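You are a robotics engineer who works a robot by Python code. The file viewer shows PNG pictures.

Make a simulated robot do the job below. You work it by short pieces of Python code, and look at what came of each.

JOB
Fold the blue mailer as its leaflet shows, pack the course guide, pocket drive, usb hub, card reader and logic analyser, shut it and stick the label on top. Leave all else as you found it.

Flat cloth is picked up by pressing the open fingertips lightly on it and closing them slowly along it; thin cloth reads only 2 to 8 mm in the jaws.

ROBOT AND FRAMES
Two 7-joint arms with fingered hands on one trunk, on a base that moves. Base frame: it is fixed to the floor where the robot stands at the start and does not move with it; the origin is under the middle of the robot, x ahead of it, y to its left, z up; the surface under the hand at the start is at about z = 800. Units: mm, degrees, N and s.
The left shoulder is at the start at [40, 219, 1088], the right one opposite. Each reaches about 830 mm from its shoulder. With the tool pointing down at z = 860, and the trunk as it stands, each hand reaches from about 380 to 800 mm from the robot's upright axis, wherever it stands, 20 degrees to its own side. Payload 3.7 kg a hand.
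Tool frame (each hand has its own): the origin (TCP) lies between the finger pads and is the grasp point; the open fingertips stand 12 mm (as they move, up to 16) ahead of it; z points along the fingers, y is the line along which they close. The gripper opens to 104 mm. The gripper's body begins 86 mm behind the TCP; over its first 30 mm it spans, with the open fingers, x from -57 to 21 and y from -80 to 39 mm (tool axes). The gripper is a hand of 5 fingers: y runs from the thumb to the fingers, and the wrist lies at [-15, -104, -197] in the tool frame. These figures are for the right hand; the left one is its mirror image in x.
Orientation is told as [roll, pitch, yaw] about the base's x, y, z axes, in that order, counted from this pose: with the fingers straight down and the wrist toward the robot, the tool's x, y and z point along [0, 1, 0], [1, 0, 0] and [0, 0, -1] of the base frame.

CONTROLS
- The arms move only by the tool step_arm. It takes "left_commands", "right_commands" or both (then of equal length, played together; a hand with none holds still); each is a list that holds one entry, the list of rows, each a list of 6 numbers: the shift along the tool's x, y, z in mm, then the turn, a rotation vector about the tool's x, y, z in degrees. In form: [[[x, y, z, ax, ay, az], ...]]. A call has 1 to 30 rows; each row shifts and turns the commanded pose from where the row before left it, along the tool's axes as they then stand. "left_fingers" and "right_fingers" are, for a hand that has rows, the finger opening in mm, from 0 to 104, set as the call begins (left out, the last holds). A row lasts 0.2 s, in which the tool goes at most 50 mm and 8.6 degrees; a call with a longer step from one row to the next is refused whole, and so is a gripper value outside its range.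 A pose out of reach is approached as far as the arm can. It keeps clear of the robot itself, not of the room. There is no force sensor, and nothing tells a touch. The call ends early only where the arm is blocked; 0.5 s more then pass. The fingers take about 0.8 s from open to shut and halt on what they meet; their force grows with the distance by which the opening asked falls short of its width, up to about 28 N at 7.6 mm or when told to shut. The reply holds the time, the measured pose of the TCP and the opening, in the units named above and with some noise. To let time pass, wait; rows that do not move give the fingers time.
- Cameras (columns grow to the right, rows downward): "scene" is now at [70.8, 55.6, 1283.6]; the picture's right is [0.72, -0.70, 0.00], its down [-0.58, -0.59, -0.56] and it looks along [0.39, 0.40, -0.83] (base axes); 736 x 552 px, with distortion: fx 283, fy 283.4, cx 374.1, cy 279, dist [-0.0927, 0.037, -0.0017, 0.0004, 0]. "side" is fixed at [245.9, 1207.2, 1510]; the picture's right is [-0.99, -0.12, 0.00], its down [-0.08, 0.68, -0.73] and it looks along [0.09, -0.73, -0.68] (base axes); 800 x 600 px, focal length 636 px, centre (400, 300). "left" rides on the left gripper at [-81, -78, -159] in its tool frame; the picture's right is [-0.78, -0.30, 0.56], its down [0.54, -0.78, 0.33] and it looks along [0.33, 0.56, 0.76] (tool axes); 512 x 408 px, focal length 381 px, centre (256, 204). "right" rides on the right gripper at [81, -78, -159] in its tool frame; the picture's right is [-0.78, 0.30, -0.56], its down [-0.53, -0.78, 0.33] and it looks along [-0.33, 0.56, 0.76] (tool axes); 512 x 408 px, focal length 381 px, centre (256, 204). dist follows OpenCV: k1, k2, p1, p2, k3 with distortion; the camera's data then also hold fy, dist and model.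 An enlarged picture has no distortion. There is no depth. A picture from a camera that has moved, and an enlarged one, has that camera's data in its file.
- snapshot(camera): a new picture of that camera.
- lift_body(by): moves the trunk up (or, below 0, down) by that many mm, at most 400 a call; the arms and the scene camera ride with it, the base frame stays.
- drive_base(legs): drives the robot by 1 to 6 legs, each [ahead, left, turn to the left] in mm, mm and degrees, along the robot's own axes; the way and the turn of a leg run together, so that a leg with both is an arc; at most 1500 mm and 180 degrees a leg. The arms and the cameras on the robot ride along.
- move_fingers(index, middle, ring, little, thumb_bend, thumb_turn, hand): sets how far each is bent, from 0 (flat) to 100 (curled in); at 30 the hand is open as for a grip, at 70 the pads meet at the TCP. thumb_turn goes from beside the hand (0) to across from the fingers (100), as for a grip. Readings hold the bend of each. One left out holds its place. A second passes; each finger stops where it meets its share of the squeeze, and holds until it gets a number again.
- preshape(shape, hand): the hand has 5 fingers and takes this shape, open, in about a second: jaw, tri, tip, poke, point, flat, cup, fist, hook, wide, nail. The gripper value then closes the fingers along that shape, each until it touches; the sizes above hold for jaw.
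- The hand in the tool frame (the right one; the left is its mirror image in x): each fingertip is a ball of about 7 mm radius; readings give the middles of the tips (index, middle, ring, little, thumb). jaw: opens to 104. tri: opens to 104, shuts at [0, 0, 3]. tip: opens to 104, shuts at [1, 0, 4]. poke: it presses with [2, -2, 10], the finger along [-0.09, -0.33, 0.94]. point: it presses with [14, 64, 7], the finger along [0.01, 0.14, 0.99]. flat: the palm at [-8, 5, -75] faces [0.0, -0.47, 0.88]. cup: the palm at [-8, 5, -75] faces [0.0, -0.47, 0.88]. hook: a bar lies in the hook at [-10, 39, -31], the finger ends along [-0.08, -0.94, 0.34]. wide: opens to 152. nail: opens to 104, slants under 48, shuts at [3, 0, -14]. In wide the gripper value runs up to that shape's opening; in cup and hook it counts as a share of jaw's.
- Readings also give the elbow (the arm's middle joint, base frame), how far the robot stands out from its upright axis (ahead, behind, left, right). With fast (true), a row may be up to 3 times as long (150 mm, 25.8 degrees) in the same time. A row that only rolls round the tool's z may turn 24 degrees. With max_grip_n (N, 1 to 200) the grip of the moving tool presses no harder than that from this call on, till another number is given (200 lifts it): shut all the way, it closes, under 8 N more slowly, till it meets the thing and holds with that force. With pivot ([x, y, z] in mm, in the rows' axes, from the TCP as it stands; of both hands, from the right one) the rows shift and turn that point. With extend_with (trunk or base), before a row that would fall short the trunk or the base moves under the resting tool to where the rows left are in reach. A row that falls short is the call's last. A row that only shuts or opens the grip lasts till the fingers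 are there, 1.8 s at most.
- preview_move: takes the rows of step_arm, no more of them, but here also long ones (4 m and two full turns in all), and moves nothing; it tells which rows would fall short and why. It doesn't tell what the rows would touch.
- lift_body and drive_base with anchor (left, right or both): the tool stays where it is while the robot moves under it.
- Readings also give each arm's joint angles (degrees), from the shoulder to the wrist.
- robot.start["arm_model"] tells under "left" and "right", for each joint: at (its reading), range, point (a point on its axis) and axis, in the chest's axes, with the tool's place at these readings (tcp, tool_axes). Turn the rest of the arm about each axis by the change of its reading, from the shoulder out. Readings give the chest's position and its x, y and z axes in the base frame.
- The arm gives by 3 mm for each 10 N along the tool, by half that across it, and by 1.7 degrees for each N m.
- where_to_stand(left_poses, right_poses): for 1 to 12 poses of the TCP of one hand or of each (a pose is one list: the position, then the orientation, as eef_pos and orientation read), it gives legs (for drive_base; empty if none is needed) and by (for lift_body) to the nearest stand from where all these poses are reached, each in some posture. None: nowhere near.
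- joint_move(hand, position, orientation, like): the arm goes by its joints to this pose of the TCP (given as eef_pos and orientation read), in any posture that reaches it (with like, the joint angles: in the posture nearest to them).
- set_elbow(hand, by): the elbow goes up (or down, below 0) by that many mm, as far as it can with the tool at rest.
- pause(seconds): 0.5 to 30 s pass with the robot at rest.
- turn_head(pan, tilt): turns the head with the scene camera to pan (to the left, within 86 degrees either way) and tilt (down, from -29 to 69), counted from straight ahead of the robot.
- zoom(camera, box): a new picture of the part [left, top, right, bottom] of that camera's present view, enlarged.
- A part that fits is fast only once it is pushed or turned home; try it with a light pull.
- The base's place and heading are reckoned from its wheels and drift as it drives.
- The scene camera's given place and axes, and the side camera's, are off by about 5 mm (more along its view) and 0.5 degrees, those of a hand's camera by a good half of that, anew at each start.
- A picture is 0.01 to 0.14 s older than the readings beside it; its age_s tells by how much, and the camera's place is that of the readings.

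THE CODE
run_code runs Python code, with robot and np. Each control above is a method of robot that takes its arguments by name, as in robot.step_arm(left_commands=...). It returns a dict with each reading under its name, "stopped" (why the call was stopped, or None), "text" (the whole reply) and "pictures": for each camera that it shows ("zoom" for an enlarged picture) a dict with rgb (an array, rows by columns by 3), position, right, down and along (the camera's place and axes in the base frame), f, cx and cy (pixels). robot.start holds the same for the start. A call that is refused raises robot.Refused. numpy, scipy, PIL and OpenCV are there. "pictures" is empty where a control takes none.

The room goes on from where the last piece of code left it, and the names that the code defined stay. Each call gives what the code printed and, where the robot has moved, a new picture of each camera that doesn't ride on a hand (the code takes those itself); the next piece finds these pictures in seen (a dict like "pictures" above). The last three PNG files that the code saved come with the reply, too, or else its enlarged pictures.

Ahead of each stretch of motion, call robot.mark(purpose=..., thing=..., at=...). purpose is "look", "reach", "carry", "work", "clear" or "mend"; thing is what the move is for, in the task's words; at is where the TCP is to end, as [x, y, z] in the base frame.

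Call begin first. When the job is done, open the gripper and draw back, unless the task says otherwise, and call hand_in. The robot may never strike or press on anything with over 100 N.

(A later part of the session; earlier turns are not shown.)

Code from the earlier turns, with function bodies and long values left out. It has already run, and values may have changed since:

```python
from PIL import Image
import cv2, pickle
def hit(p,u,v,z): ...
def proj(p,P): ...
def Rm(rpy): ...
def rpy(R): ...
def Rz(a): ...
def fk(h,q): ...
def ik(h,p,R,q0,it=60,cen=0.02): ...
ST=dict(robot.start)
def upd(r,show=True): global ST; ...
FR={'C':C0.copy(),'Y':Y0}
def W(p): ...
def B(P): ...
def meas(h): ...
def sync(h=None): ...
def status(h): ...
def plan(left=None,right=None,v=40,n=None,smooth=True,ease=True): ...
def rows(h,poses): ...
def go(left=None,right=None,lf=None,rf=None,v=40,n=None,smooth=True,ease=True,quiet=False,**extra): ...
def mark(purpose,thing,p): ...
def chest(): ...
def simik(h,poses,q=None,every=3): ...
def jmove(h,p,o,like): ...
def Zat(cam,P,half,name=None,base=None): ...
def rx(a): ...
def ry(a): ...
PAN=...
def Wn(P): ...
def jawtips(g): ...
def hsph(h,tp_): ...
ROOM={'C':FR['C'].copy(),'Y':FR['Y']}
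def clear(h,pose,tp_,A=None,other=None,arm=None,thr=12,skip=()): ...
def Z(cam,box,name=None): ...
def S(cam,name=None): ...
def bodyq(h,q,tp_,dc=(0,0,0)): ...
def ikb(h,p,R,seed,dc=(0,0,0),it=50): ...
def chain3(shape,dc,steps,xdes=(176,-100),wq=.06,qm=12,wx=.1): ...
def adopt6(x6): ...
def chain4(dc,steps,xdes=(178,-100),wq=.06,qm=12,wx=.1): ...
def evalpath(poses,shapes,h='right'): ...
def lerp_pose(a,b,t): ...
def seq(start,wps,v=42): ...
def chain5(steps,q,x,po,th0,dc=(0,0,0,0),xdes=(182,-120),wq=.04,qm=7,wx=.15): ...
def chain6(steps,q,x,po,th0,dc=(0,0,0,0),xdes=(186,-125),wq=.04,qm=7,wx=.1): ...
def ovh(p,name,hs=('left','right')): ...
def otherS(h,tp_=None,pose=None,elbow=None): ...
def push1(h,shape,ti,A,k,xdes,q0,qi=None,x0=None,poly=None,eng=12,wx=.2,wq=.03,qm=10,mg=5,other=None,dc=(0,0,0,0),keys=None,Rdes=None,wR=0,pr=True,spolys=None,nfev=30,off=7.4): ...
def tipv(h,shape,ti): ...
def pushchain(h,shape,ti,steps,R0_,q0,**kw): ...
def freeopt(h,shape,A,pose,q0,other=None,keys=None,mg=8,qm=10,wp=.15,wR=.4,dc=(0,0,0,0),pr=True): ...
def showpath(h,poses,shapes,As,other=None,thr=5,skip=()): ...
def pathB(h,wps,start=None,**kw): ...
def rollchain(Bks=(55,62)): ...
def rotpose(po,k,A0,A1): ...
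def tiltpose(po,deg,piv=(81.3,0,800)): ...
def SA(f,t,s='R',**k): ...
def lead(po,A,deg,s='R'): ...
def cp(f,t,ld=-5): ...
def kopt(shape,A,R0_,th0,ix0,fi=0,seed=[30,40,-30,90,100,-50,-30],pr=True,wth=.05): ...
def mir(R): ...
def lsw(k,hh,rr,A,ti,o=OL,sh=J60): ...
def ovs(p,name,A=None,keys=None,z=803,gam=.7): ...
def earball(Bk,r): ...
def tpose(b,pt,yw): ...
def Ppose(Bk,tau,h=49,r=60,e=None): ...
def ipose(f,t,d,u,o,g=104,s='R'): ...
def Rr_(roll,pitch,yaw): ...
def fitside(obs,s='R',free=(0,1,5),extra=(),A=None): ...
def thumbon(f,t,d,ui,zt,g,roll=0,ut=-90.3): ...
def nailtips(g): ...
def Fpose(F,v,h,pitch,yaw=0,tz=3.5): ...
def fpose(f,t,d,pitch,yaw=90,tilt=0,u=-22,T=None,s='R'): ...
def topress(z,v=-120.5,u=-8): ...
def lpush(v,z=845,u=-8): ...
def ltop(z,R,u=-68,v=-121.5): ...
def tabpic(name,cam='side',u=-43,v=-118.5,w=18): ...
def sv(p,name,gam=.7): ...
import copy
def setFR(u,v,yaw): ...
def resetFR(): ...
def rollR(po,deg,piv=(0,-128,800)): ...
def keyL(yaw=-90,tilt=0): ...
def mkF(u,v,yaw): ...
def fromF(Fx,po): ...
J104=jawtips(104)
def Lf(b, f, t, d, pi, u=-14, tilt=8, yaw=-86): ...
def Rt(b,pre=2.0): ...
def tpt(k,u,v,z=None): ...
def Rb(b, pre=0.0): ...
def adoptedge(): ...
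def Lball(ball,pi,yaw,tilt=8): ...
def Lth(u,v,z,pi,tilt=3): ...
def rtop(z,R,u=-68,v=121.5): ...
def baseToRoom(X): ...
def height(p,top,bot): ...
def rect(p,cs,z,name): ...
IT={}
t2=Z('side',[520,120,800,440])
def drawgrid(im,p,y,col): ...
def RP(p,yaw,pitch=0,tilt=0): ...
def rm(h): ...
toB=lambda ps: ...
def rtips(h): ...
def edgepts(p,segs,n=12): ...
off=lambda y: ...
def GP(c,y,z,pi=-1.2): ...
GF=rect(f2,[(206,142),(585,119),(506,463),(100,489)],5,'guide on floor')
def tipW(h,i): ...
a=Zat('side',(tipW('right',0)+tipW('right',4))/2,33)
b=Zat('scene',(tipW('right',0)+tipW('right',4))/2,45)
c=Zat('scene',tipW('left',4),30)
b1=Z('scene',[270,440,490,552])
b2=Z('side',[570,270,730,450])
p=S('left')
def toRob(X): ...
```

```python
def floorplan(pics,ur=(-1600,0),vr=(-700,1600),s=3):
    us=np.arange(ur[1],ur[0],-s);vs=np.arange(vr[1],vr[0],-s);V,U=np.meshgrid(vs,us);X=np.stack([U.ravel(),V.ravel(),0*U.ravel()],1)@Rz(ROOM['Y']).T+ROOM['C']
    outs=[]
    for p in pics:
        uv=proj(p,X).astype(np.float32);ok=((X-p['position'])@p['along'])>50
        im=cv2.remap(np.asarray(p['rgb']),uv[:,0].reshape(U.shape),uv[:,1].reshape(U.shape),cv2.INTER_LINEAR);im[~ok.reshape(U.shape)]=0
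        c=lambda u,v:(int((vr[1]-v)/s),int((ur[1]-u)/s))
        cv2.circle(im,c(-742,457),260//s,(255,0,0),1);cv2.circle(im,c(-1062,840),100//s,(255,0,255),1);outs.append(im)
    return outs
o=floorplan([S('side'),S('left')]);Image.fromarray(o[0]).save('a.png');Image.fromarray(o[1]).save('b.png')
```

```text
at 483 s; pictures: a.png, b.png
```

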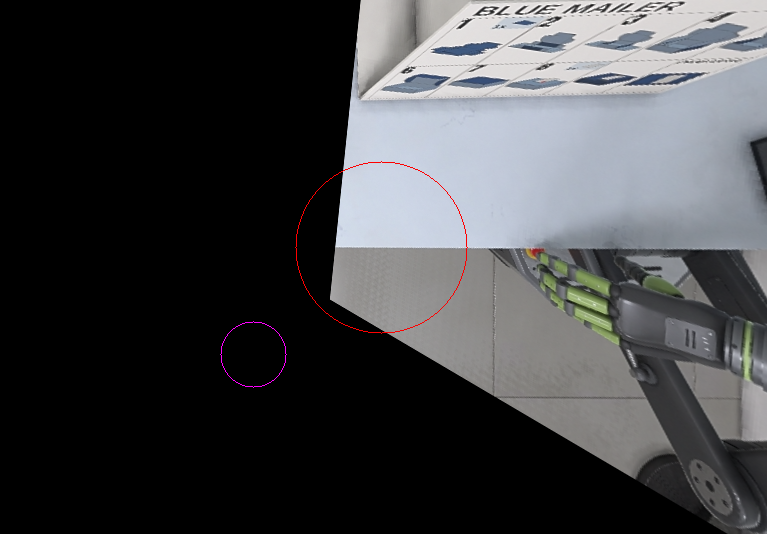

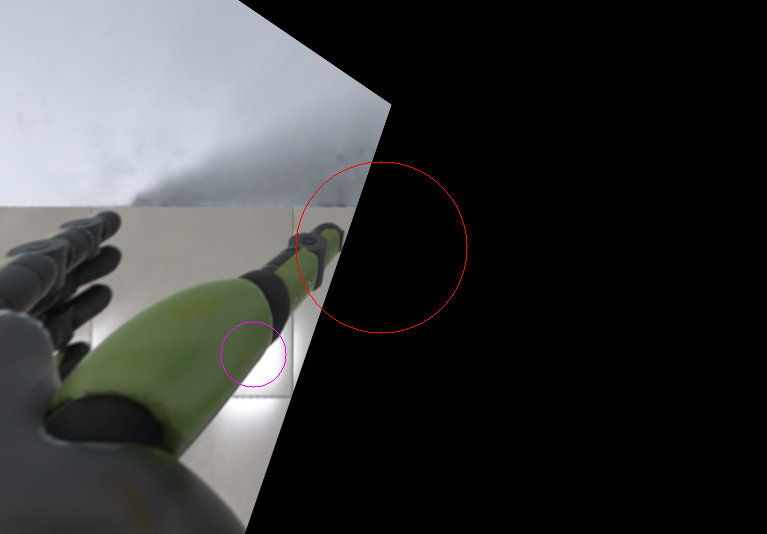

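```python
def RB(p,yaw,pitch=0,tilt=0):
    x,y,h=ST['robot x, y, heading'];return fromF({'C':np.array([x,y,0.]),'Y':h},(np.array(p,float),Rz(yaw)@Rm([0,pitch,0])@np.eye(3) if not tilt else Rz(yaw)@rx(tilt)@Rm([0,pitch,0])))
def rb(h):
    p,R=meas(h);return toRob(p)[0],rpy(Rz(-ST['robot x, y, heading'][2])@R)
print(rb('left'),rb('right'))
w=[RB([125,565,822],68),RB([105,520,650],57),RB([118,440,500],56),RB([130,420,437],56)]
pl=plan(left=w,v=42);print(len(pl['left']))
q=np.array(ST['left_joint angles'])
for p_,R_ in pl['left']:
    c,Rc=chest();q,e,mg,Pj=ik('left',Rc.T@(p_-c),Rc.T@R_,q,it=25);Pb=B(c+Pj@Rc.T)
    print(np.round(toRob(p_)[0]),'err %.0f mg %.0f'%(e,mg),np.round(q),np.round(Pj[3]),clear('left',(B(p_),Rz(-FR['Y'])@R_),J104,arm=(Pb[3],Pb[5]),thr=25,skip=list(PAN)))
print(robot.preview_move(left_commands=[rows('left',pl['left'])])['text'][:300])
```

```text
(array([219.1, 533.6, 818.7]), array([ 0.1, -0.8, 88.2])) (array([ 419.7, -248.3,  930.7]), array([-0.1, -0.3, 18.5]))
15
[205. 540. 822.] err 0 mg 9 [ 74. 117. -97. 135.  43. -83. 114.] [-80. 509.  34.] {'table:indextip': 13, 'table:index': 19, 'table:thumbtip': 20, 'table:middletip': 25, 'table:thumb': 25}
[174. 551. 822.] err 0 mg 8 [ 66. 125. -96. 136.  41. -71. 110.] [-112.  487.   68.] {}
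[137. 562. 822.] err 0 mg 8 [ 60. 134. -98. 136.  37. -55. 104.] [-141.  456.  103.] {}
[122. 564. 815.] err 0 mg 9 [  55.  138. -101.  135.   31.  -43.  102.] [-144.  445.  124.] {}
[117. 555. 775.] err 0 mg 11 [  57.  133. -111.  133.   17.  -41.  111.] [-134.  461.  105.] {}
[113. 545. 736.] err 0 mg 13 [  60.  127. -121.  131.    4.  -42.  120.] [-120.  479.   82.] {}
[109. 534. 696.] err 0 mg 17 [  63.  120. -130.  127.   -7.  -45.  130.] [-97. 497.  58.] {}
[106. 522. 657.] err 0 mg 10 [  59.  109. -137.  123.  -19.  -49.  146.] [-47. 520.  37.] {}
[104. 507. 620.] err 0 mg 9 [  30.   94. -119.  119.  -23.  -59.  163.] [ 29. 534.   3.] {}
[106. 486. 584.] err 0 mg 8 [  8.  86. -99. 115. -22. -63. 164.] [ 43. 532. -40.] {}
[110. 465. 549.] err 0 mg 13 [ -7.  78. -81. 110. -22. -64. 159.] [ 33. 523. -81.] {}
[116. 446. 514.] err 0 mg 20 [-18.  70. -66. 104. -22. -63. 152.] [   8.  508. -122.] {}
[122. 431. 476.] err 0 mg 28 [-25.  59. -53.  96. -25. -59. 144.] [ -24.  481. -162.] {}
[128. 423. 449.] err 0 mg 35 [-29.  50. -42.  89. -28. -55. 137.] [ -49.  453. -191.] {}
[130. 420. 437.] err 0 mg 34 [-32.  45. -34.  86. -31. -51. 131.] [ -68.  432. -206.] {}
every row is in reach
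left fingertips at the last pose, as now bent (base frame): [[-50.0, 473.0, 432.0], [-66.0, 478.0, 432.0], [-82.0, 484.0, 436.0], [-97.0, 485.0, 452.0], [-93.0, 372.0, 433.0]]
at 483 s; pictures: scene, side
```

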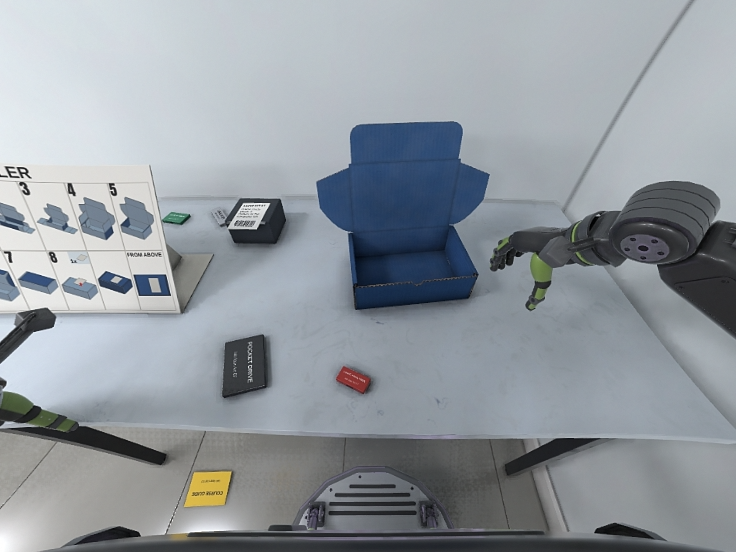

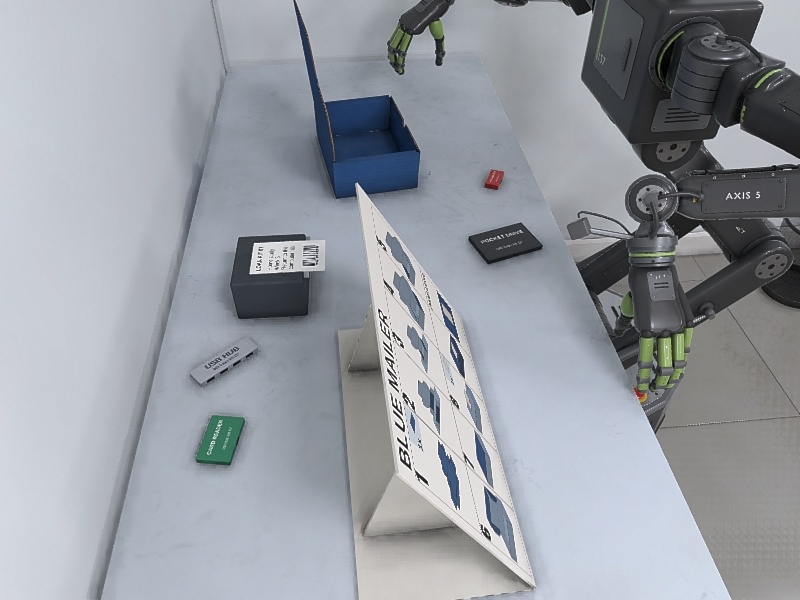

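```python
def evalp(h,w,v=42,show=False,q=None):
    pl=plan(**{h:w},v=v);q=np.array(ST[h+'_joint angles']) if q is None else q;c,Rc=chest();Q=[q];mm=99;em=0;cl={}
    for p_,R_ in pl[h]:
        q,e,mg,Pj=ik(h,Rc.T@(p_-c),Rc.T@R_,q,it=25);Pb=B(c+Pj@Rc.T);Q.append(q);mm=min(mm,mg);em=max(em,e)
        for k,d in clear(h,(B(p_),Rz(-FR['Y'])@R_),J104,arm=(Pb[3],Pb[5]),thr=30,skip=list(PAN)).items(): cl[k]=min(cl.get(k,99),d)
        if show: print(np.round(toRob(p_)[0]),np.round(q),np.round(Pj[3]))
    print(len(pl[h]),'rows err %.0f margin %.0f maxstep %.0f'%(em,mm,np.abs(np.diff(Q,axis=0)).max()),'end',np.round(q),cl);return pl
for w in ([RB([135,600,822],60),RB([105,600,680],35),RB([110,510,520],35),RB([130,420,437],56)],
          [RB([135,620,825],60),RB([105,640,690],30,15),RB([110,540,520],35,15),RB([130,420,437],56)],
          [RB([140,600,822],65,5),RB([105,590,690],45,25),RB([110,500,520],45,22),RB([130,420,437],56)]):
    pl=evalp('left',w);print('   ',robot.preview_move(left_commands=[rows('left',pl['left'])])['text'][:60])
```

```text
17 rows err 437 margin 1 maxstep 25 end [ 122.  146. -146.  118.  -41.  -51.  103.] {'table:indextip': 12, 'table:index': 18, 'table:thumbtip': 18, 'table:middletip': 22, 'table:thumb': 23, 'table:middle': 27}
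    left hand would fall short: row 12 (row 12: joint 3, 7 at it
19 rows err 0 margin 8 maxstep 29 end [-20.  52. -55.  86. 153.  57. -37.] {'table:indextip': 12, 'table:thumbtip': 18, 'table:index': 19, 'table:middletip': 22, 'table:thumb': 23, 'table:middle': 27}
    every row is in reach
left fingertips at the last pose, as n
17 rows err 0 margin 11 maxstep 39 end [-32.  44. -33.  86. -31. -51. 130.] {'table:indextip': 11, 'table:index': 18, 'table:thumbtip': 19, 'table:middletip': 22, 'table:thumb': 23, 'table:middle': 27}
    every row is in reach
left fingertips at the last pose, as n
at 483 s; pictures: scene, side
```

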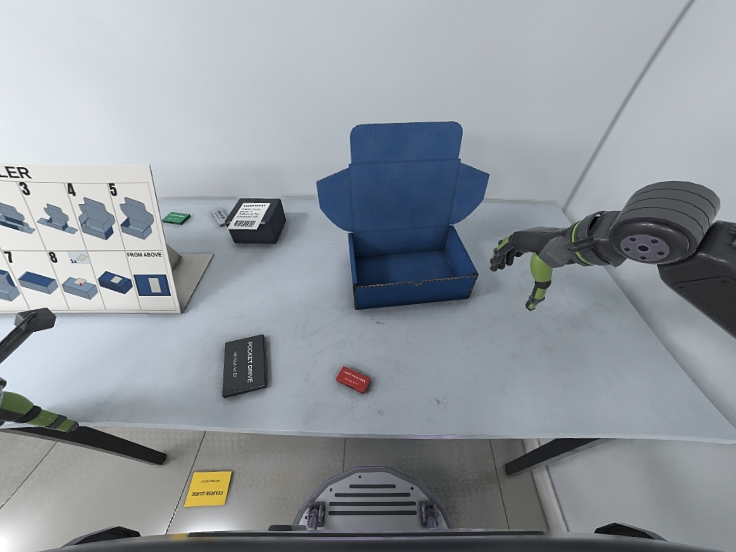

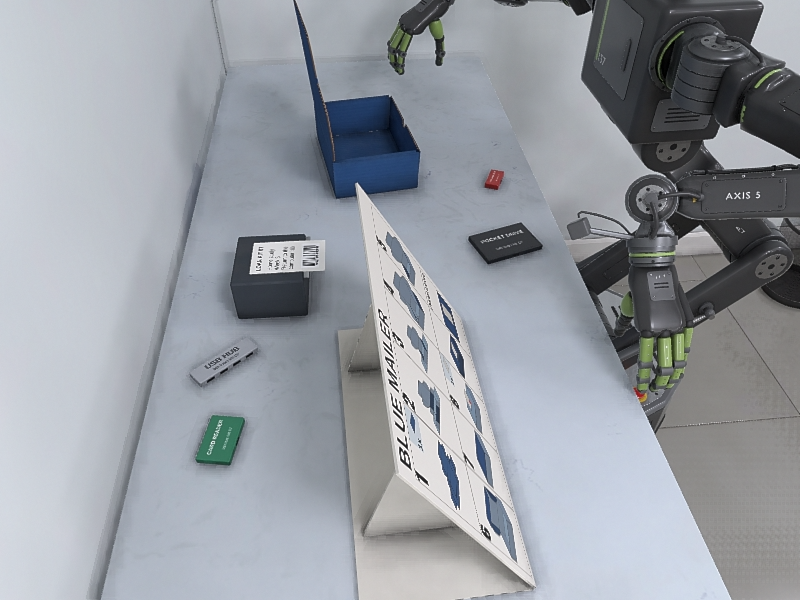

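```python
w=[RB([125,565,823],68),RB([105,520,650],57),RB([118,440,500],56),RB([130,420,450],56)]
mark('mend','course guide (on the floor)',w[-1][0])
go(left=w,v=30,quiet=True)
print(rb('left'),np.round(ST['left_joint angles']),toRob(ST['left_elbow']),ST['stands out'])
```

```text
(array([130.4, 419.1, 449.6]), array([ 0.2,  0.2, 56.1])) [  16.   58. -108.   90.  -15.  -67.  166.] [[ 80.7 473.7 908.7]] [497.0, 387.0, 548.0, 580.0]
at 488 s; pictures: scene, side
```

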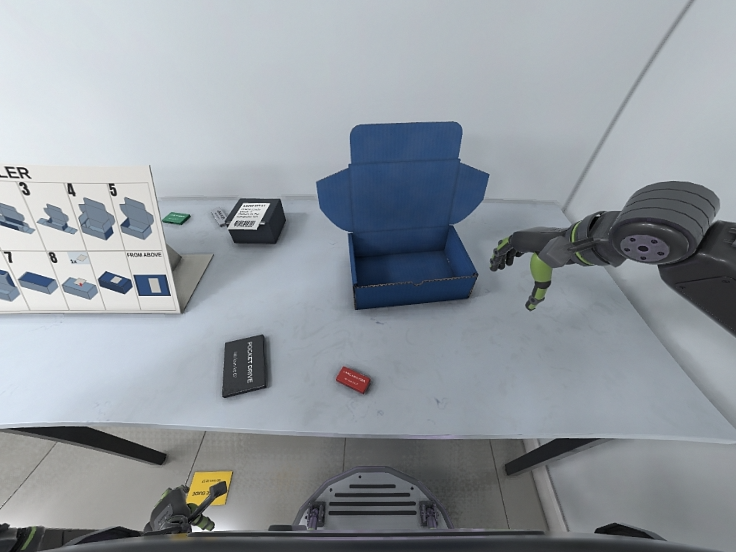

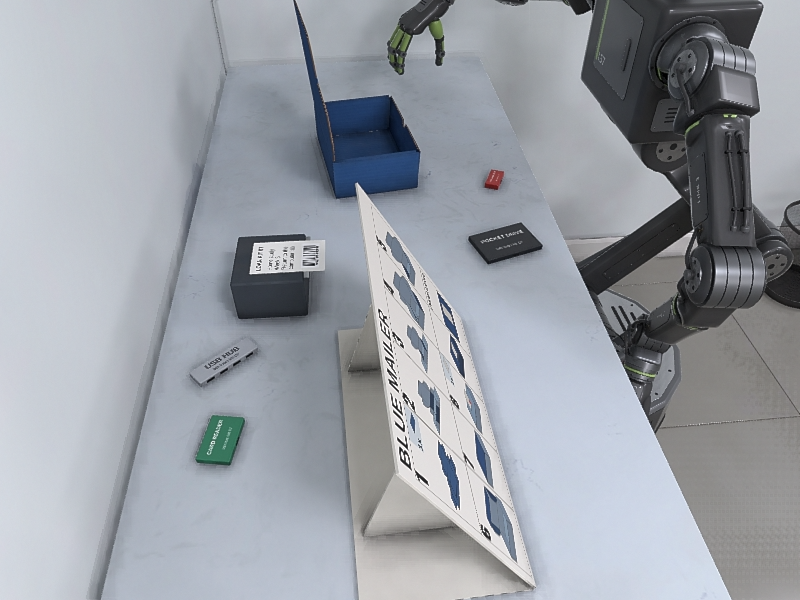

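```python
po=RB([130,420,450],56)
jmove('left',po[0],po[1],[-32,45,-34,86,-31,-51,131])
print(rb('left'),toRob(ST['left_elbow']),ST['stands out'])
def robRoom():
    x,y,h=ST['robot x, y, heading'];return baseToRoom([x,y,0])[0][:2],h-ROOM['Y']
def legto(u,v,hd):
    (c,h)=robRoom();d=(Rz(-h)@np.r_[u-c[0],v-c[1],0])[:2];th=np.radians(hd-h)
    M=np.eye(2) if abs(th)<1e-4 else np.array([[np.sin(th),-(1-np.cos(th))],[1-np.cos(th),np.sin(th)]])/th
    a=np.linalg.solve(M,d);return [float(a[0]),float(a[1]),float(hd-h)]
print(robRoom(),legto(-742,457,-50))
```

```text
left: tcp[-363.   550.9  449.8] rpy[-0.2  0.2 48.8] d(meas-cmd)[ 1.   0.4 -0.2] dang[-0.3 -0.  -0.3] gap 94.3 q[-35.  45. -30.  90. -30. -52. 128.] elbow[-572.  589.  889.]
   index [-323.4  588.2  446.1] mid [-335.9  598.9  445.3] thumb [-399.5  510.2  446.9] | tool [-5.2, 54.2, 3.5] [0.7, -54.7, 3.1]
(array([130.9, 420.5, 449.8]), array([-0.2,  0.2, 55.7])) [[-81.2 433.7 889.2]] [496.0, 387.0, 512.0, 581.0]
(array([-524.5,    0.3]), np.float64(1.1066646047497564)) [-400.1483864443603, 336.77590631449414, -51.10666460474975]
at 491 s; pictures: scene, side
```

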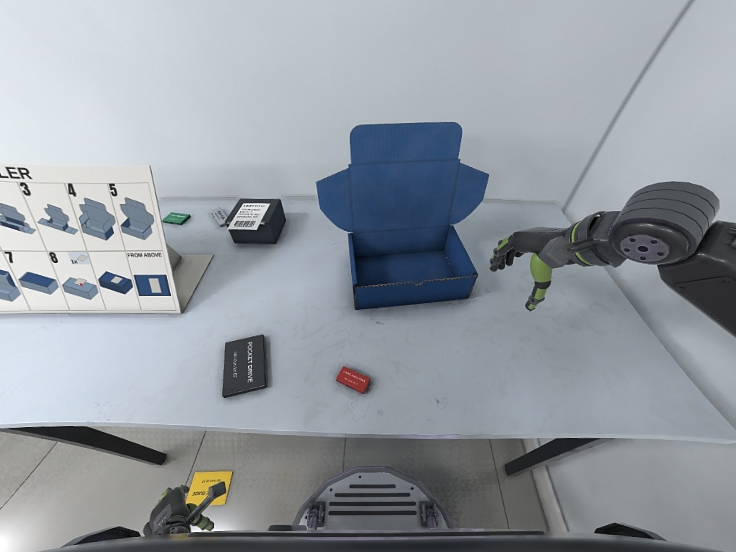

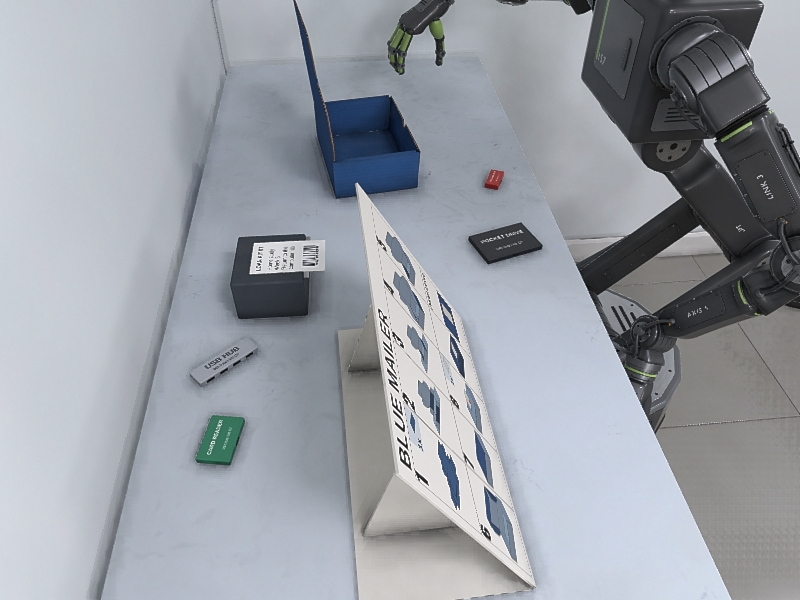

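```python
robot.mark(purpose='mend',thing='course guide (on the floor)',at=[float(GF.mean(0)[0]),float(GF.mean(0)[1]),450.])
r=upd(robot.drive_base(legs=[legto(-742,457,-50)]));sync();print(robRoom(),r.get('stopped'),rb('left'),rb('right'))
ps=S('scene');im=(255*(np.asarray(ps['rgb'])/255.)**.7).astype(np.uint8).copy()
def poly(im,p,X,col=(255,0,0),closed=True):
    X=np.array(X,float);Xs=np.vstack([np.linspace(X[i],X[(i+1)%len(X)],12) for i in range(len(X) if closed else len(X)-1)])
    Xs=Xs[((Xs-p['position'])@p['along'])>20];cv2.polylines(im,[np.round(proj(p,Xs)*8).astype(np.int32)],False,col,1,cv2.LINE_AA,3)
def fromRoom(Q): return np.atleast_2d(np.array(Q,float))@Rz(ROOM['Y']).T+ROOM['C']
poly(im,ps,GF);poly(im,ps,IT['drive']);poly(im,ps,IT['analyser']);poly(im,ps,fromRoom([[-307.5,-590,800],[-307.5,600,800]]),closed=False)
Image.fromarray(im).save('a.png');p=S('left');im=np.asarray(p['rgb']).copy();poly(im,p,GF);Image.fromarray(im).save('b.png')
```

```text
(array([-739. ,  463.6]), np.float64(-50.193335395250244)) None (array([132.7, 423.3, 452. ]), array([-0.1,  0.1, 56. ])) (array([ 422.5, -245.1,  929.9]), array([ 0.1, -0.2, 18.5]))
at 494 s; pictures: scene, side, a.png, b.png
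```

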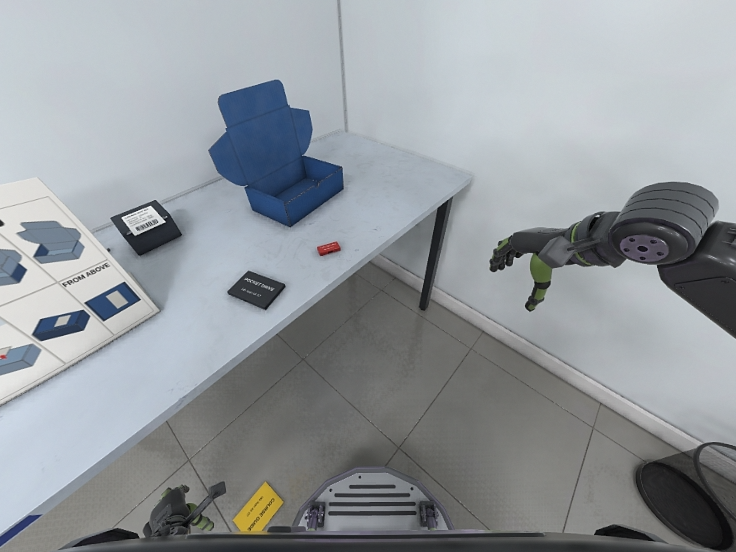

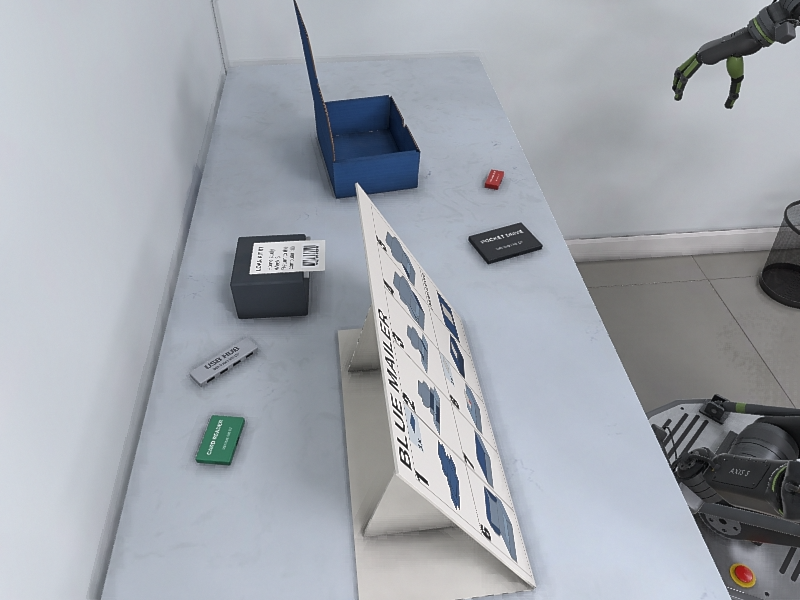

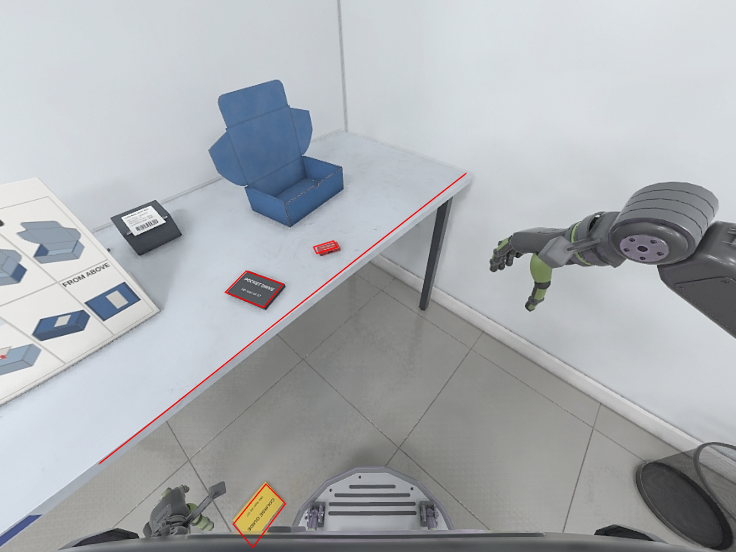

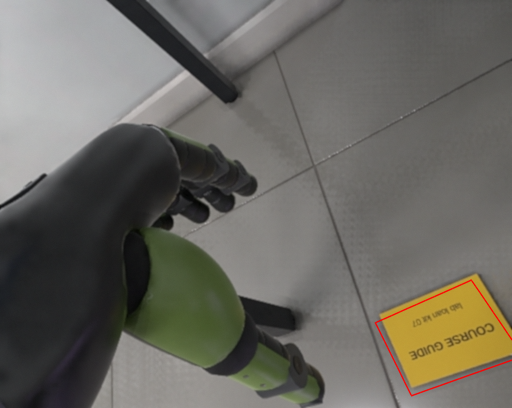

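```python
robot.mark(purpose='mend',thing='course guide (on the floor)',at=[float(GF.mean(0)[0]),float(GF.mean(0)[1]),125.])
dz=ST['trunk travel left (down, up)'][0];print(dz)
r=upd(robot.lift_body(by=float(dz)));sync();print(r.get('stopped'),ST['chest position'],ST['trunk travel left (down, up)'],rb('left'),ST['stands out'],np.round(ST['left_joint angles']))
p=S('left');sv(p,'b.png',.7);ps=S('scene');f1=Zat('scene',GF.mean(0),80);sv(f1,'a.png',.7)
```

```text
-327.0
None [-408.3, 390.2, 766.2] [0.0, 471.0] (array([132.7, 424.3, 125. ]), array([-0.2,  0.1, 56. ])) [497.0, 479.0, 511.0, 581.0] [-35.  44. -30.  90. -30. -51. 128.]
at 499 s; pictures: scene, side, b.png, a.png
```

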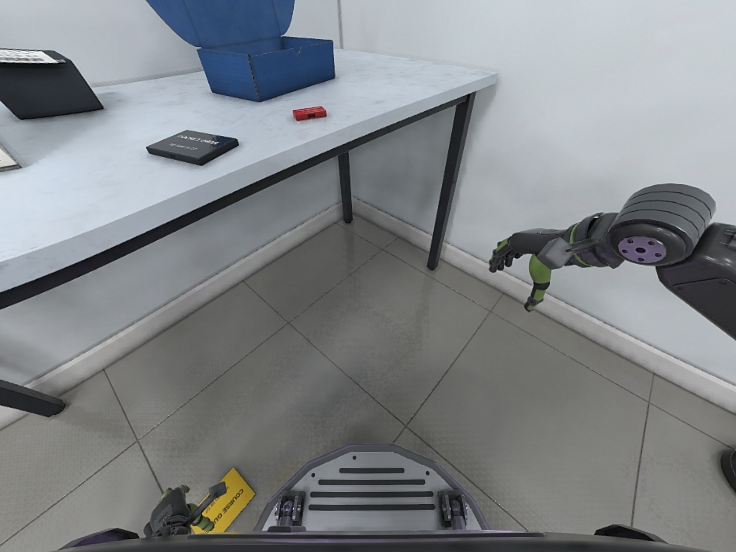

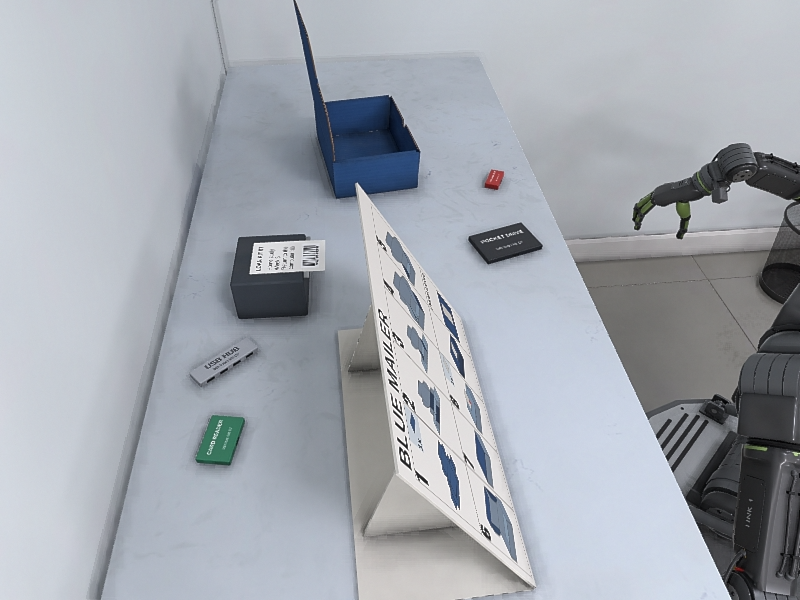

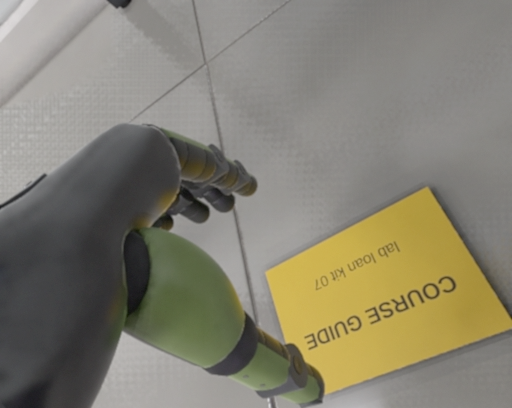

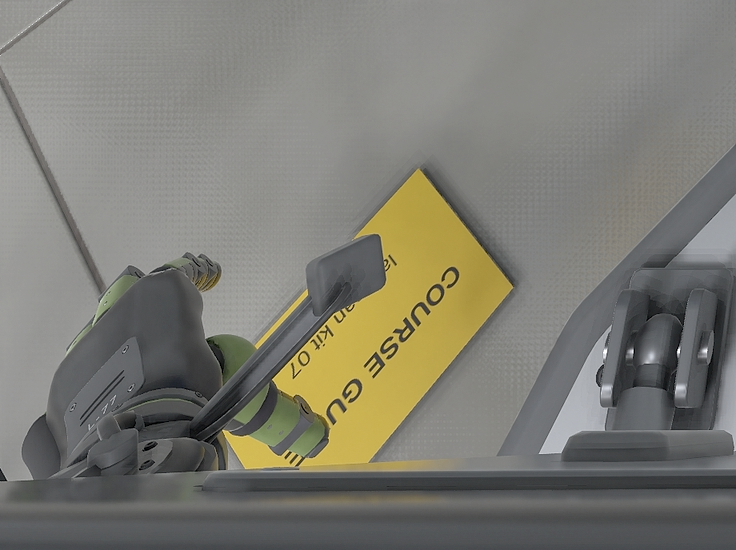

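```python
FRbox=copy.deepcopy(FR)
a=hit(p,265,271,5.2);b=hit(p,428,186,5.2);print(toRob([a,b]),np.linalg.norm(a-b))
print(toRob([hit(f1,419,168,5.2),hit(f1,513,288,5.2)]))
def setG(a,b):
    # a: far-left corner, b: far-right corner (as the hand sees them); frame x = thumb-to-fingers
    d=(a-b)/np.linalg.norm(a-b);yaw=np.degrees(np.arctan2(d[1],d[0]))-90;c=(a+b)/2-Rz(yaw)@[52.5,0,0];c[2]=0
    FR['C']=c;FR['Y']=yaw;print('guide centre (robot)',toRob(c),'yaw',yaw-ST['robot x, y, heading'][2])
setG(a,b);status('left')
pl=plan(left=[(np.array([0,-6,9.]),[0,0,-5])],v=30);simik('left',pl['left']);print(robot.preview_move(left_commands=[rows('left',pl['left'])])['text'][:200])
```

```text
[[118.  501.2   5.2]
 [235.2 411.1   5.2]] 147.81034822434634
[[230.3 414.7   5.2]
 [166.5 331.7   5.2]]
guide centre (robot) [[144.6 414.5   0. ]] yaw 52.455016564135406
left: tcp[  0.5  15.4 125. ] rpy[-0.2  0.1  3.5] d(meas-cmd)[0. 0. 0.] dang[0. 0. 0.] gap 94.3 q[-35.  44. -30.  90. -30. -51. 128.] elbow[-121.  191.  564.]
   index [ 54.9  13.6 121.4] mid [ 53.7  29.9 120.6] thumb [-54.2  12.7 122. ] | tool [-5.2, 54.2, 3.5] [0.7, -54.7, 3.1]
0 tcp [  0.  13. 113.] err 0 m 31 [-35.  39. -25.  86. -33. -47. 124.] elb [-143.  185.  553.] wr [-104.   24.  310.]
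3 tcp [ 0.  0. 42.] err 0 m 39 [-27.  21. -10.  62. -53. -27. 117.] elb [-204.  125.  494.] wr [-104.   20.  239.]
5 tcp [-0. -6.  9.] err 0 m 37 [-20.  14.  -0.  47. -78. -17. 129.] elb [-213.   79.  471.] wr [-103.   18.  206.]
every row is in reach
left fingertips at the last pose, as now bent (base frame): [[12.0, 627.0, 4.0], [10.0, 644.0, 4.0], [7.0, 661.0, 8.0], [1.0, 674.0, 24.0], [-96.0, 614.0, 5.0]]
at 499 s; pictures: scene, side
```

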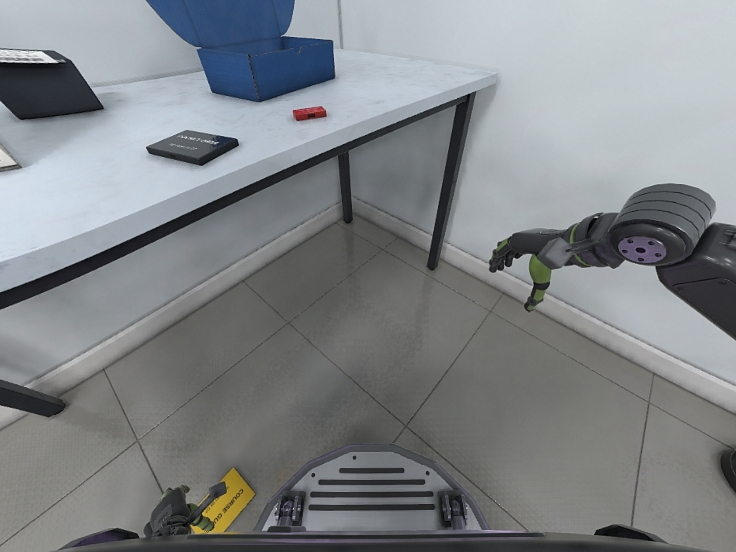

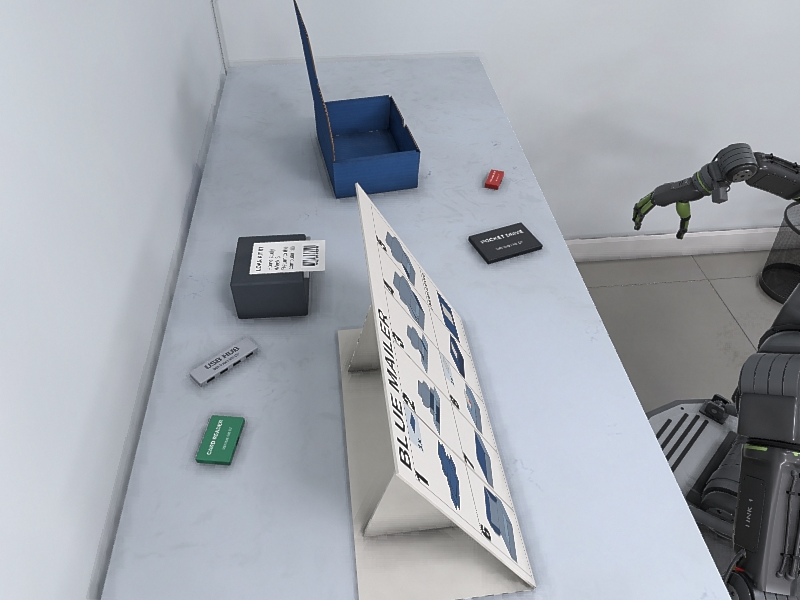

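```python
robot.mark(purpose='mend',thing='course guide (on the floor)',at=[float(x) for x in W([0,-5.5,11])])
r=upd(robot.move_fingers(hand='left',index=10,middle=25,ring=10,little=10,thumb_bend=25,thumb_turn=100));print(ST['left_bend'],ST['left_fingertips'])
go(left=[(np.array([0,-5.5,20.]),[0,0,-5.3])],v=30,max_grip_n=6)
print(ST['left_bend'],ST['left_fingertips'])
p=S('left');im=(255*(np.asarray(p['rgb'])/255.)**.7).astype(np.uint8).copy();GC=np.array([[52.5,74,5.2],[52.5,-74,5.2],[-52.5,-74,5.2],[-52.5,74,5.2]]);poly(im,p,Wn(GC));Image.fromarray(im).resize((1024,816),Image.LANCZOS).save('a.png')
f1=Zat('scene',W([0,0,20]),60);sv(f1,'b.png',.7)
```

```text
[15.0, 25.0, 10.0, 14.0, 23.0, 98.0] [[-9.3, 78.8, -8.2], [10.3, 67.0, 3.1], [30.2, 86.8, -13.3], [49.2, 67.8, -27.2], [0.3, -63.6, -0.5]]
left: tcp[-1.3 -7.9 18.3] rpy[ 0.1  0.1 -5.6] d(meas-cmd)[-1.3 -2.4 -1.7] dang[ 0.1  0.1 -0.3] gap 130.4 q[-18.  29. -36.  54. -52. -34. 137.] elbow[-146.  109.  488.]
   index [ 77.9 -24.9  27.5] mid [66.4 -4.2 15.1] thumb [-64.6  -1.5  18.9] | tool [-9.2, 80.5, -9.4] [0.3, -63.6, -0.5]
[13.0, 25.0, 10.0, 16.0, 22.0, 98.0] [[-9.2, 80.5, -9.4], [10.3, 67.0, 3.1], [30.2, 86.8, -13.3], [47.3, 66.7, -26.6], [0.3, -63.6, -0.5]]
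at 502 s; pictures: scene, side, a.png, b.png
```

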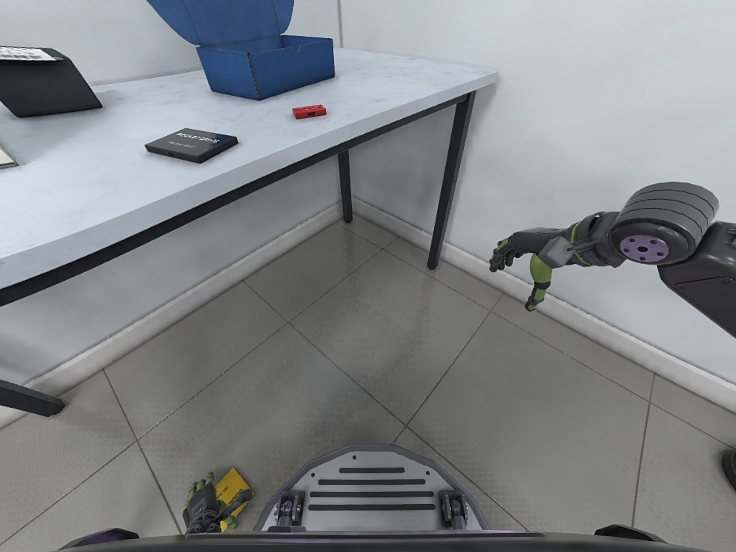

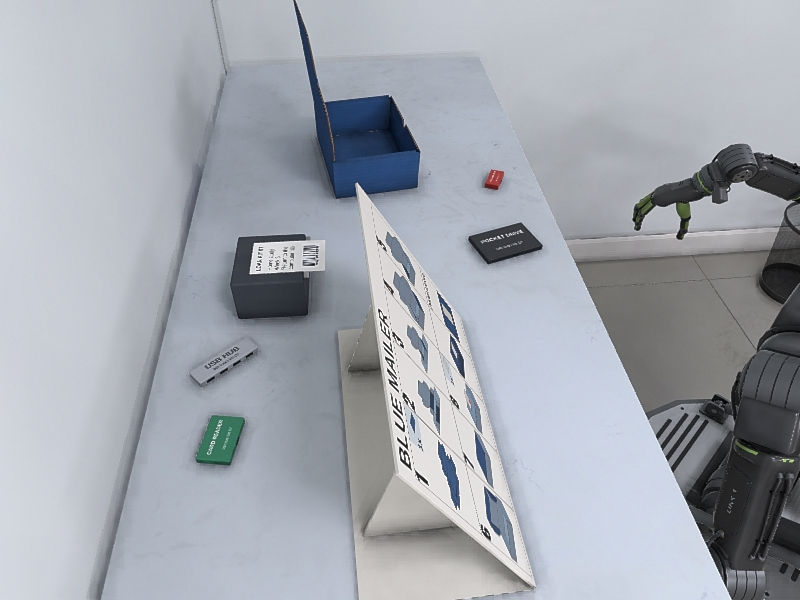

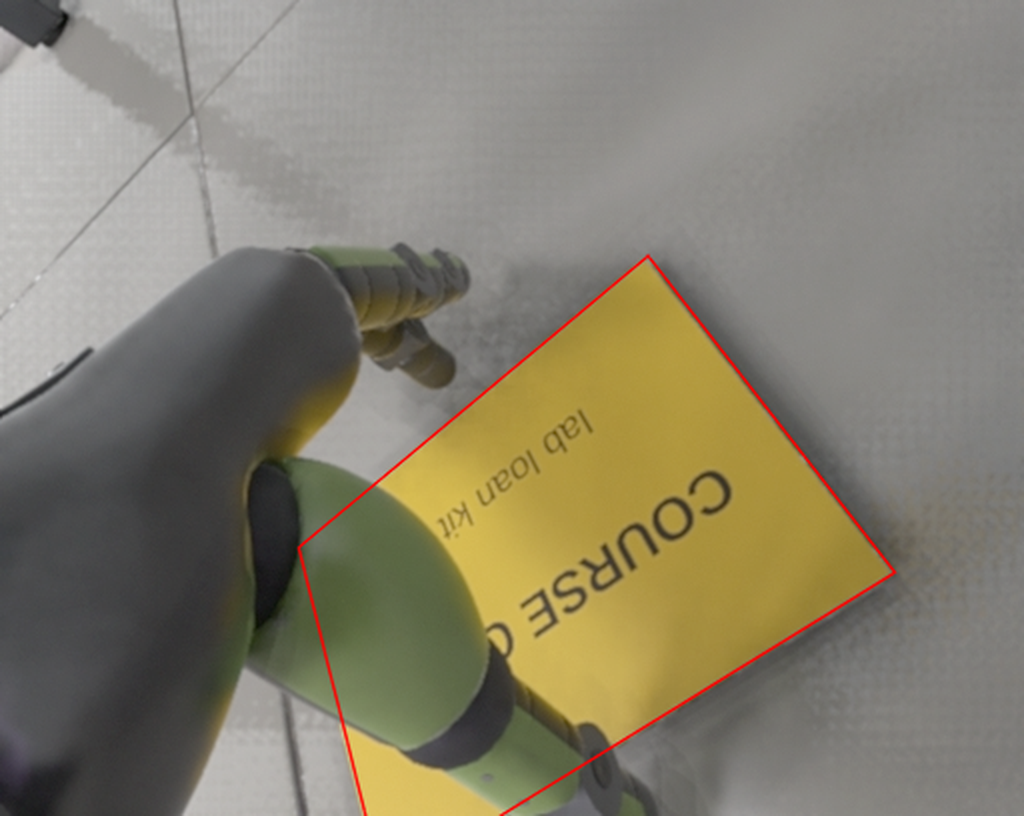

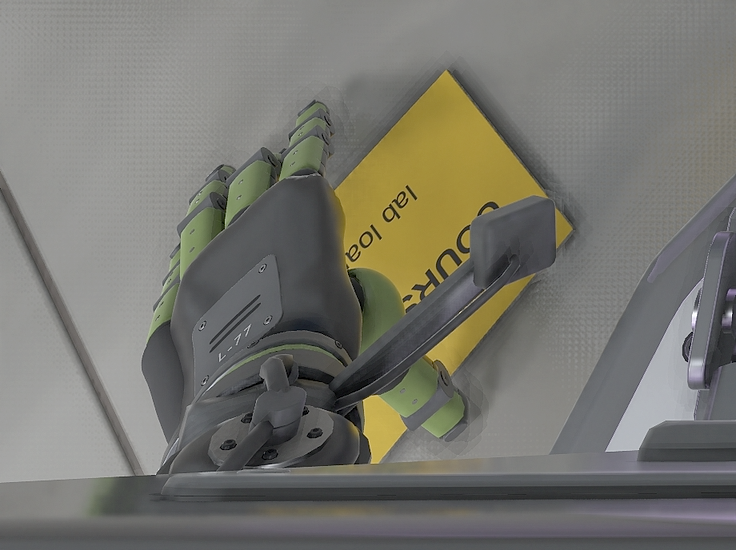

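```python
gp0=np.array([1.0,-3.0,11.8]);go0=[0,-1.2,-4.3]
go(left=[(gp0,go0)],v=6)
r=upd(robot.move_fingers(hand='left',middle=38,thumb_bend=38));status('left');print(ST['left_bend'],ST['left_fingertips'])
def gpic(name='a.png',z=5.2):
    p=S('left');im=(255*(np.asarray(p['rgb'])/255.)**.7).astype(np.uint8).copy();poly(im,p,Wn(GC*[1,1,0]+[0,0,z]));Image.fromarray(im).resize((1024,816),Image.LANCZOS).save(name);return p
p=gpic();z1=Zat('left',tipW('left',1),40,base=p);sv(z1,'b.png',.6)
```

```text
left: tcp[-0.2 -4.9 11.3] rpy[ 0.  -1.  -4.8] d(meas-cmd)[-1.2 -1.9 -0.5] dang[ 0.   0.2 -0.5] gap 130.4 q[-17.  27. -36.  50. -57. -33. 142.] elbow[-151.  102.  483.]
   index [ 79.1 -20.8  22.1] mid [67.5 -0.2  9.4] thumb [-63.5   0.6  10.7] | tool [-9.2, 80.5, -9.4] [0.3, -63.6, -0.5]
left: tcp[ 1.1 -5.2 10.2] rpy[ 0.1 -1.1 -4.8] d(meas-cmd)[ 0.1 -2.2 -1.6] dang[ 0.1  0.1 -0.5] gap 128.0 q[-17.  27. -36.  50. -57. -34. 142.] elbow[-151.  102.  483.]
   index [ 80.4 -21.   21.1] mid [60.8  1.3  6.5] thumb [-59.    0.8   7.6] | tool [-9.2, 80.5, -9.4] [1.0, -60.4, 1.4]
[13.0, 30.0, 10.0, 15.0, 15.0, 100.0] [[-9.2, 80.5, -9.4], [11.4, 58.9, 4.9], [30.2, 86.8, -13.3], [47.9, 66.1, -26.3], [1.0, -60.4, 1.4]]
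at 504 s; pictures: scene, side, a.png, b.png
```

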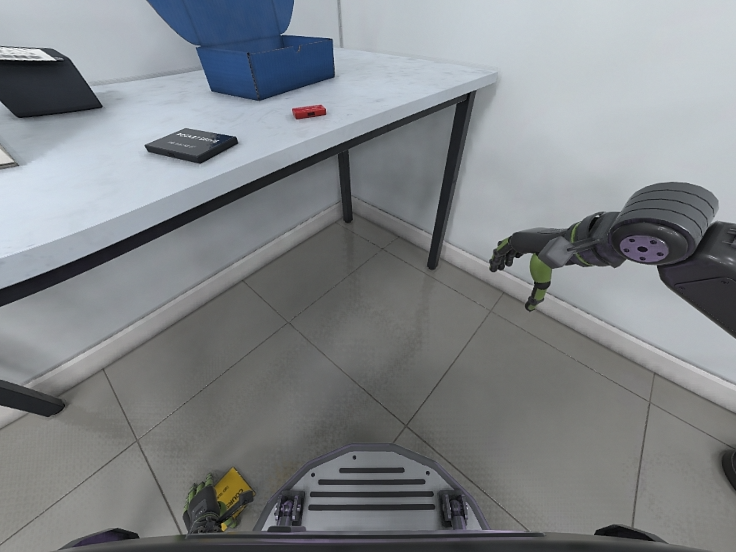

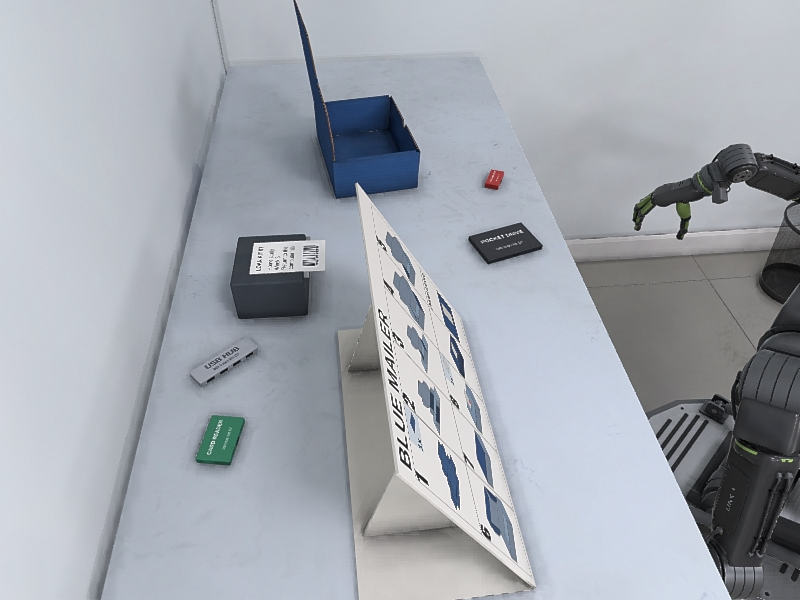

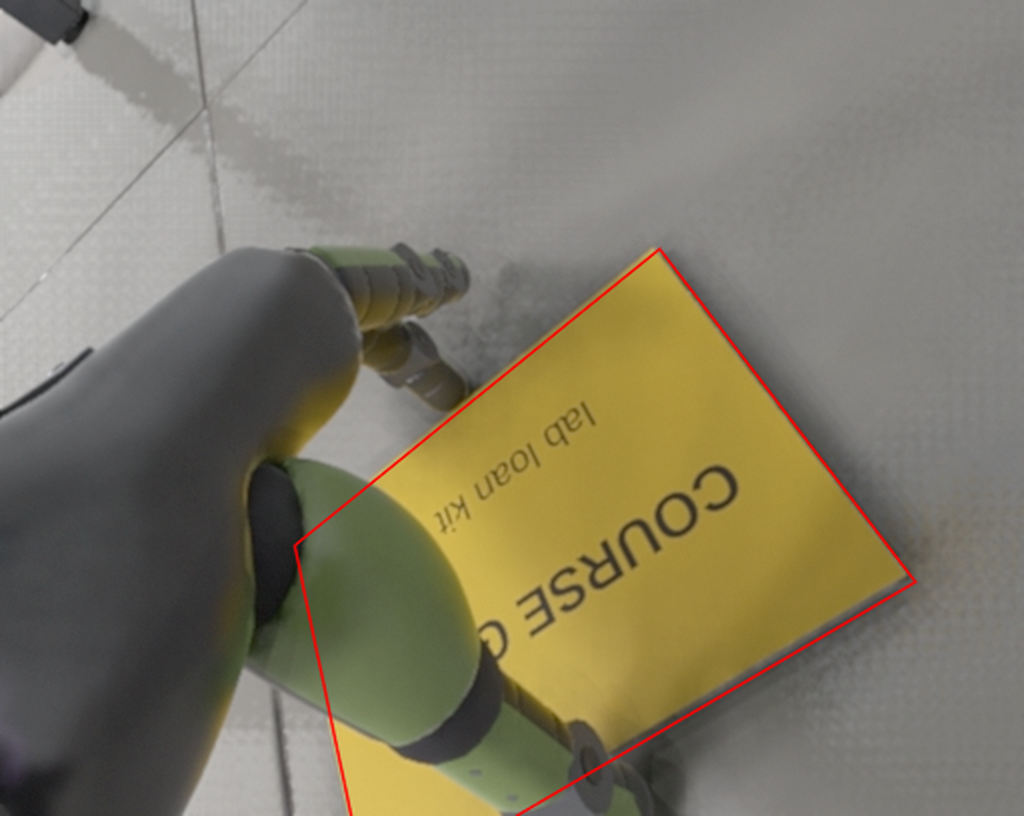

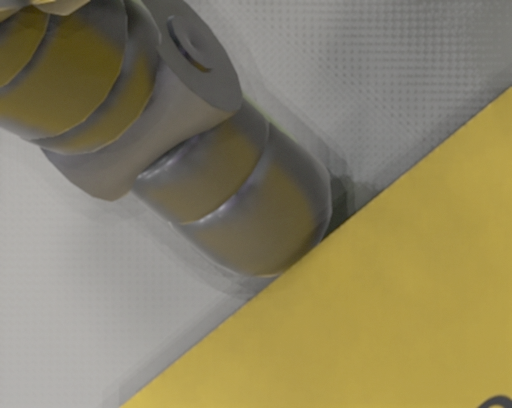

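```python
go(left=[(gp0+[0,0,-4.5],go0)],v=3);print(ST['left_bend'],ST['left_fingertips'])
go(left=[(gp0+[0,0,13],go0)],v=6);print(ST['left_bend'],ST['left_fingertips'])
p=gpic();z1=Zat('left',tipW('left',1),60,base=p);sv(z1,'b.png',.6)
```

```text
left: tcp[ 1.6 -4.1  9.2] rpy[ 0.  -2.2 -4.4] d(meas-cmd)[ 0.6 -1.1  1.9] dang[-0.1 -1.  -0.1] gap 129.4 q[-17.  27. -36.  48. -59. -34. 144.] elbow[-155.   98.  479.]
   index [ 80.8 -19.3  21.7] mid [60.4  1.4  7.3] thumb [-60.1   1.5   7. ] | tool [-9.2, 80.5, -9.4] [0.9, -62.0, -0.2]
[13.0, 30.0, 10.0, 15.0, 28.0, 98.0] [[-9.2, 80.5, -9.4], [9.9, 58.1, 4.1], [30.2, 86.8, -13.3], [47.9, 66.1, -26.3], [0.9, -62.0, -0.2]]
left: tcp[ 0.4 -3.1 24.2] rpy[ 0.1 -1.3 -4.4] d(meas-cmd)[-0.6 -0.1 -0.6] dang[ 0.1 -0.1 -0.1] gap 129.8 q[-20.  29. -34.  56. -53. -35. 138.] elbow[-148.  117.  493.]
   index [ 79.8 -18.4  35.4] mid [58.8  3.7 20.5] thumb [-62.4   4.5  23.2] | tool [-9.2, 80.5, -9.4] [2.8, -63.2, -0.4]
[13.0, 31.0, 10.0, 15.0, 19.0, 100.0] [[-9.2, 80.5, -9.4], [11.2, 57.6, 5.0], [30.2, 86.8, -13.3], [47.9, 66.1, -26.3], [2.8, -63.2, -0.4]]
at 506 s; pictures: scene, side, a.png, b.png
```

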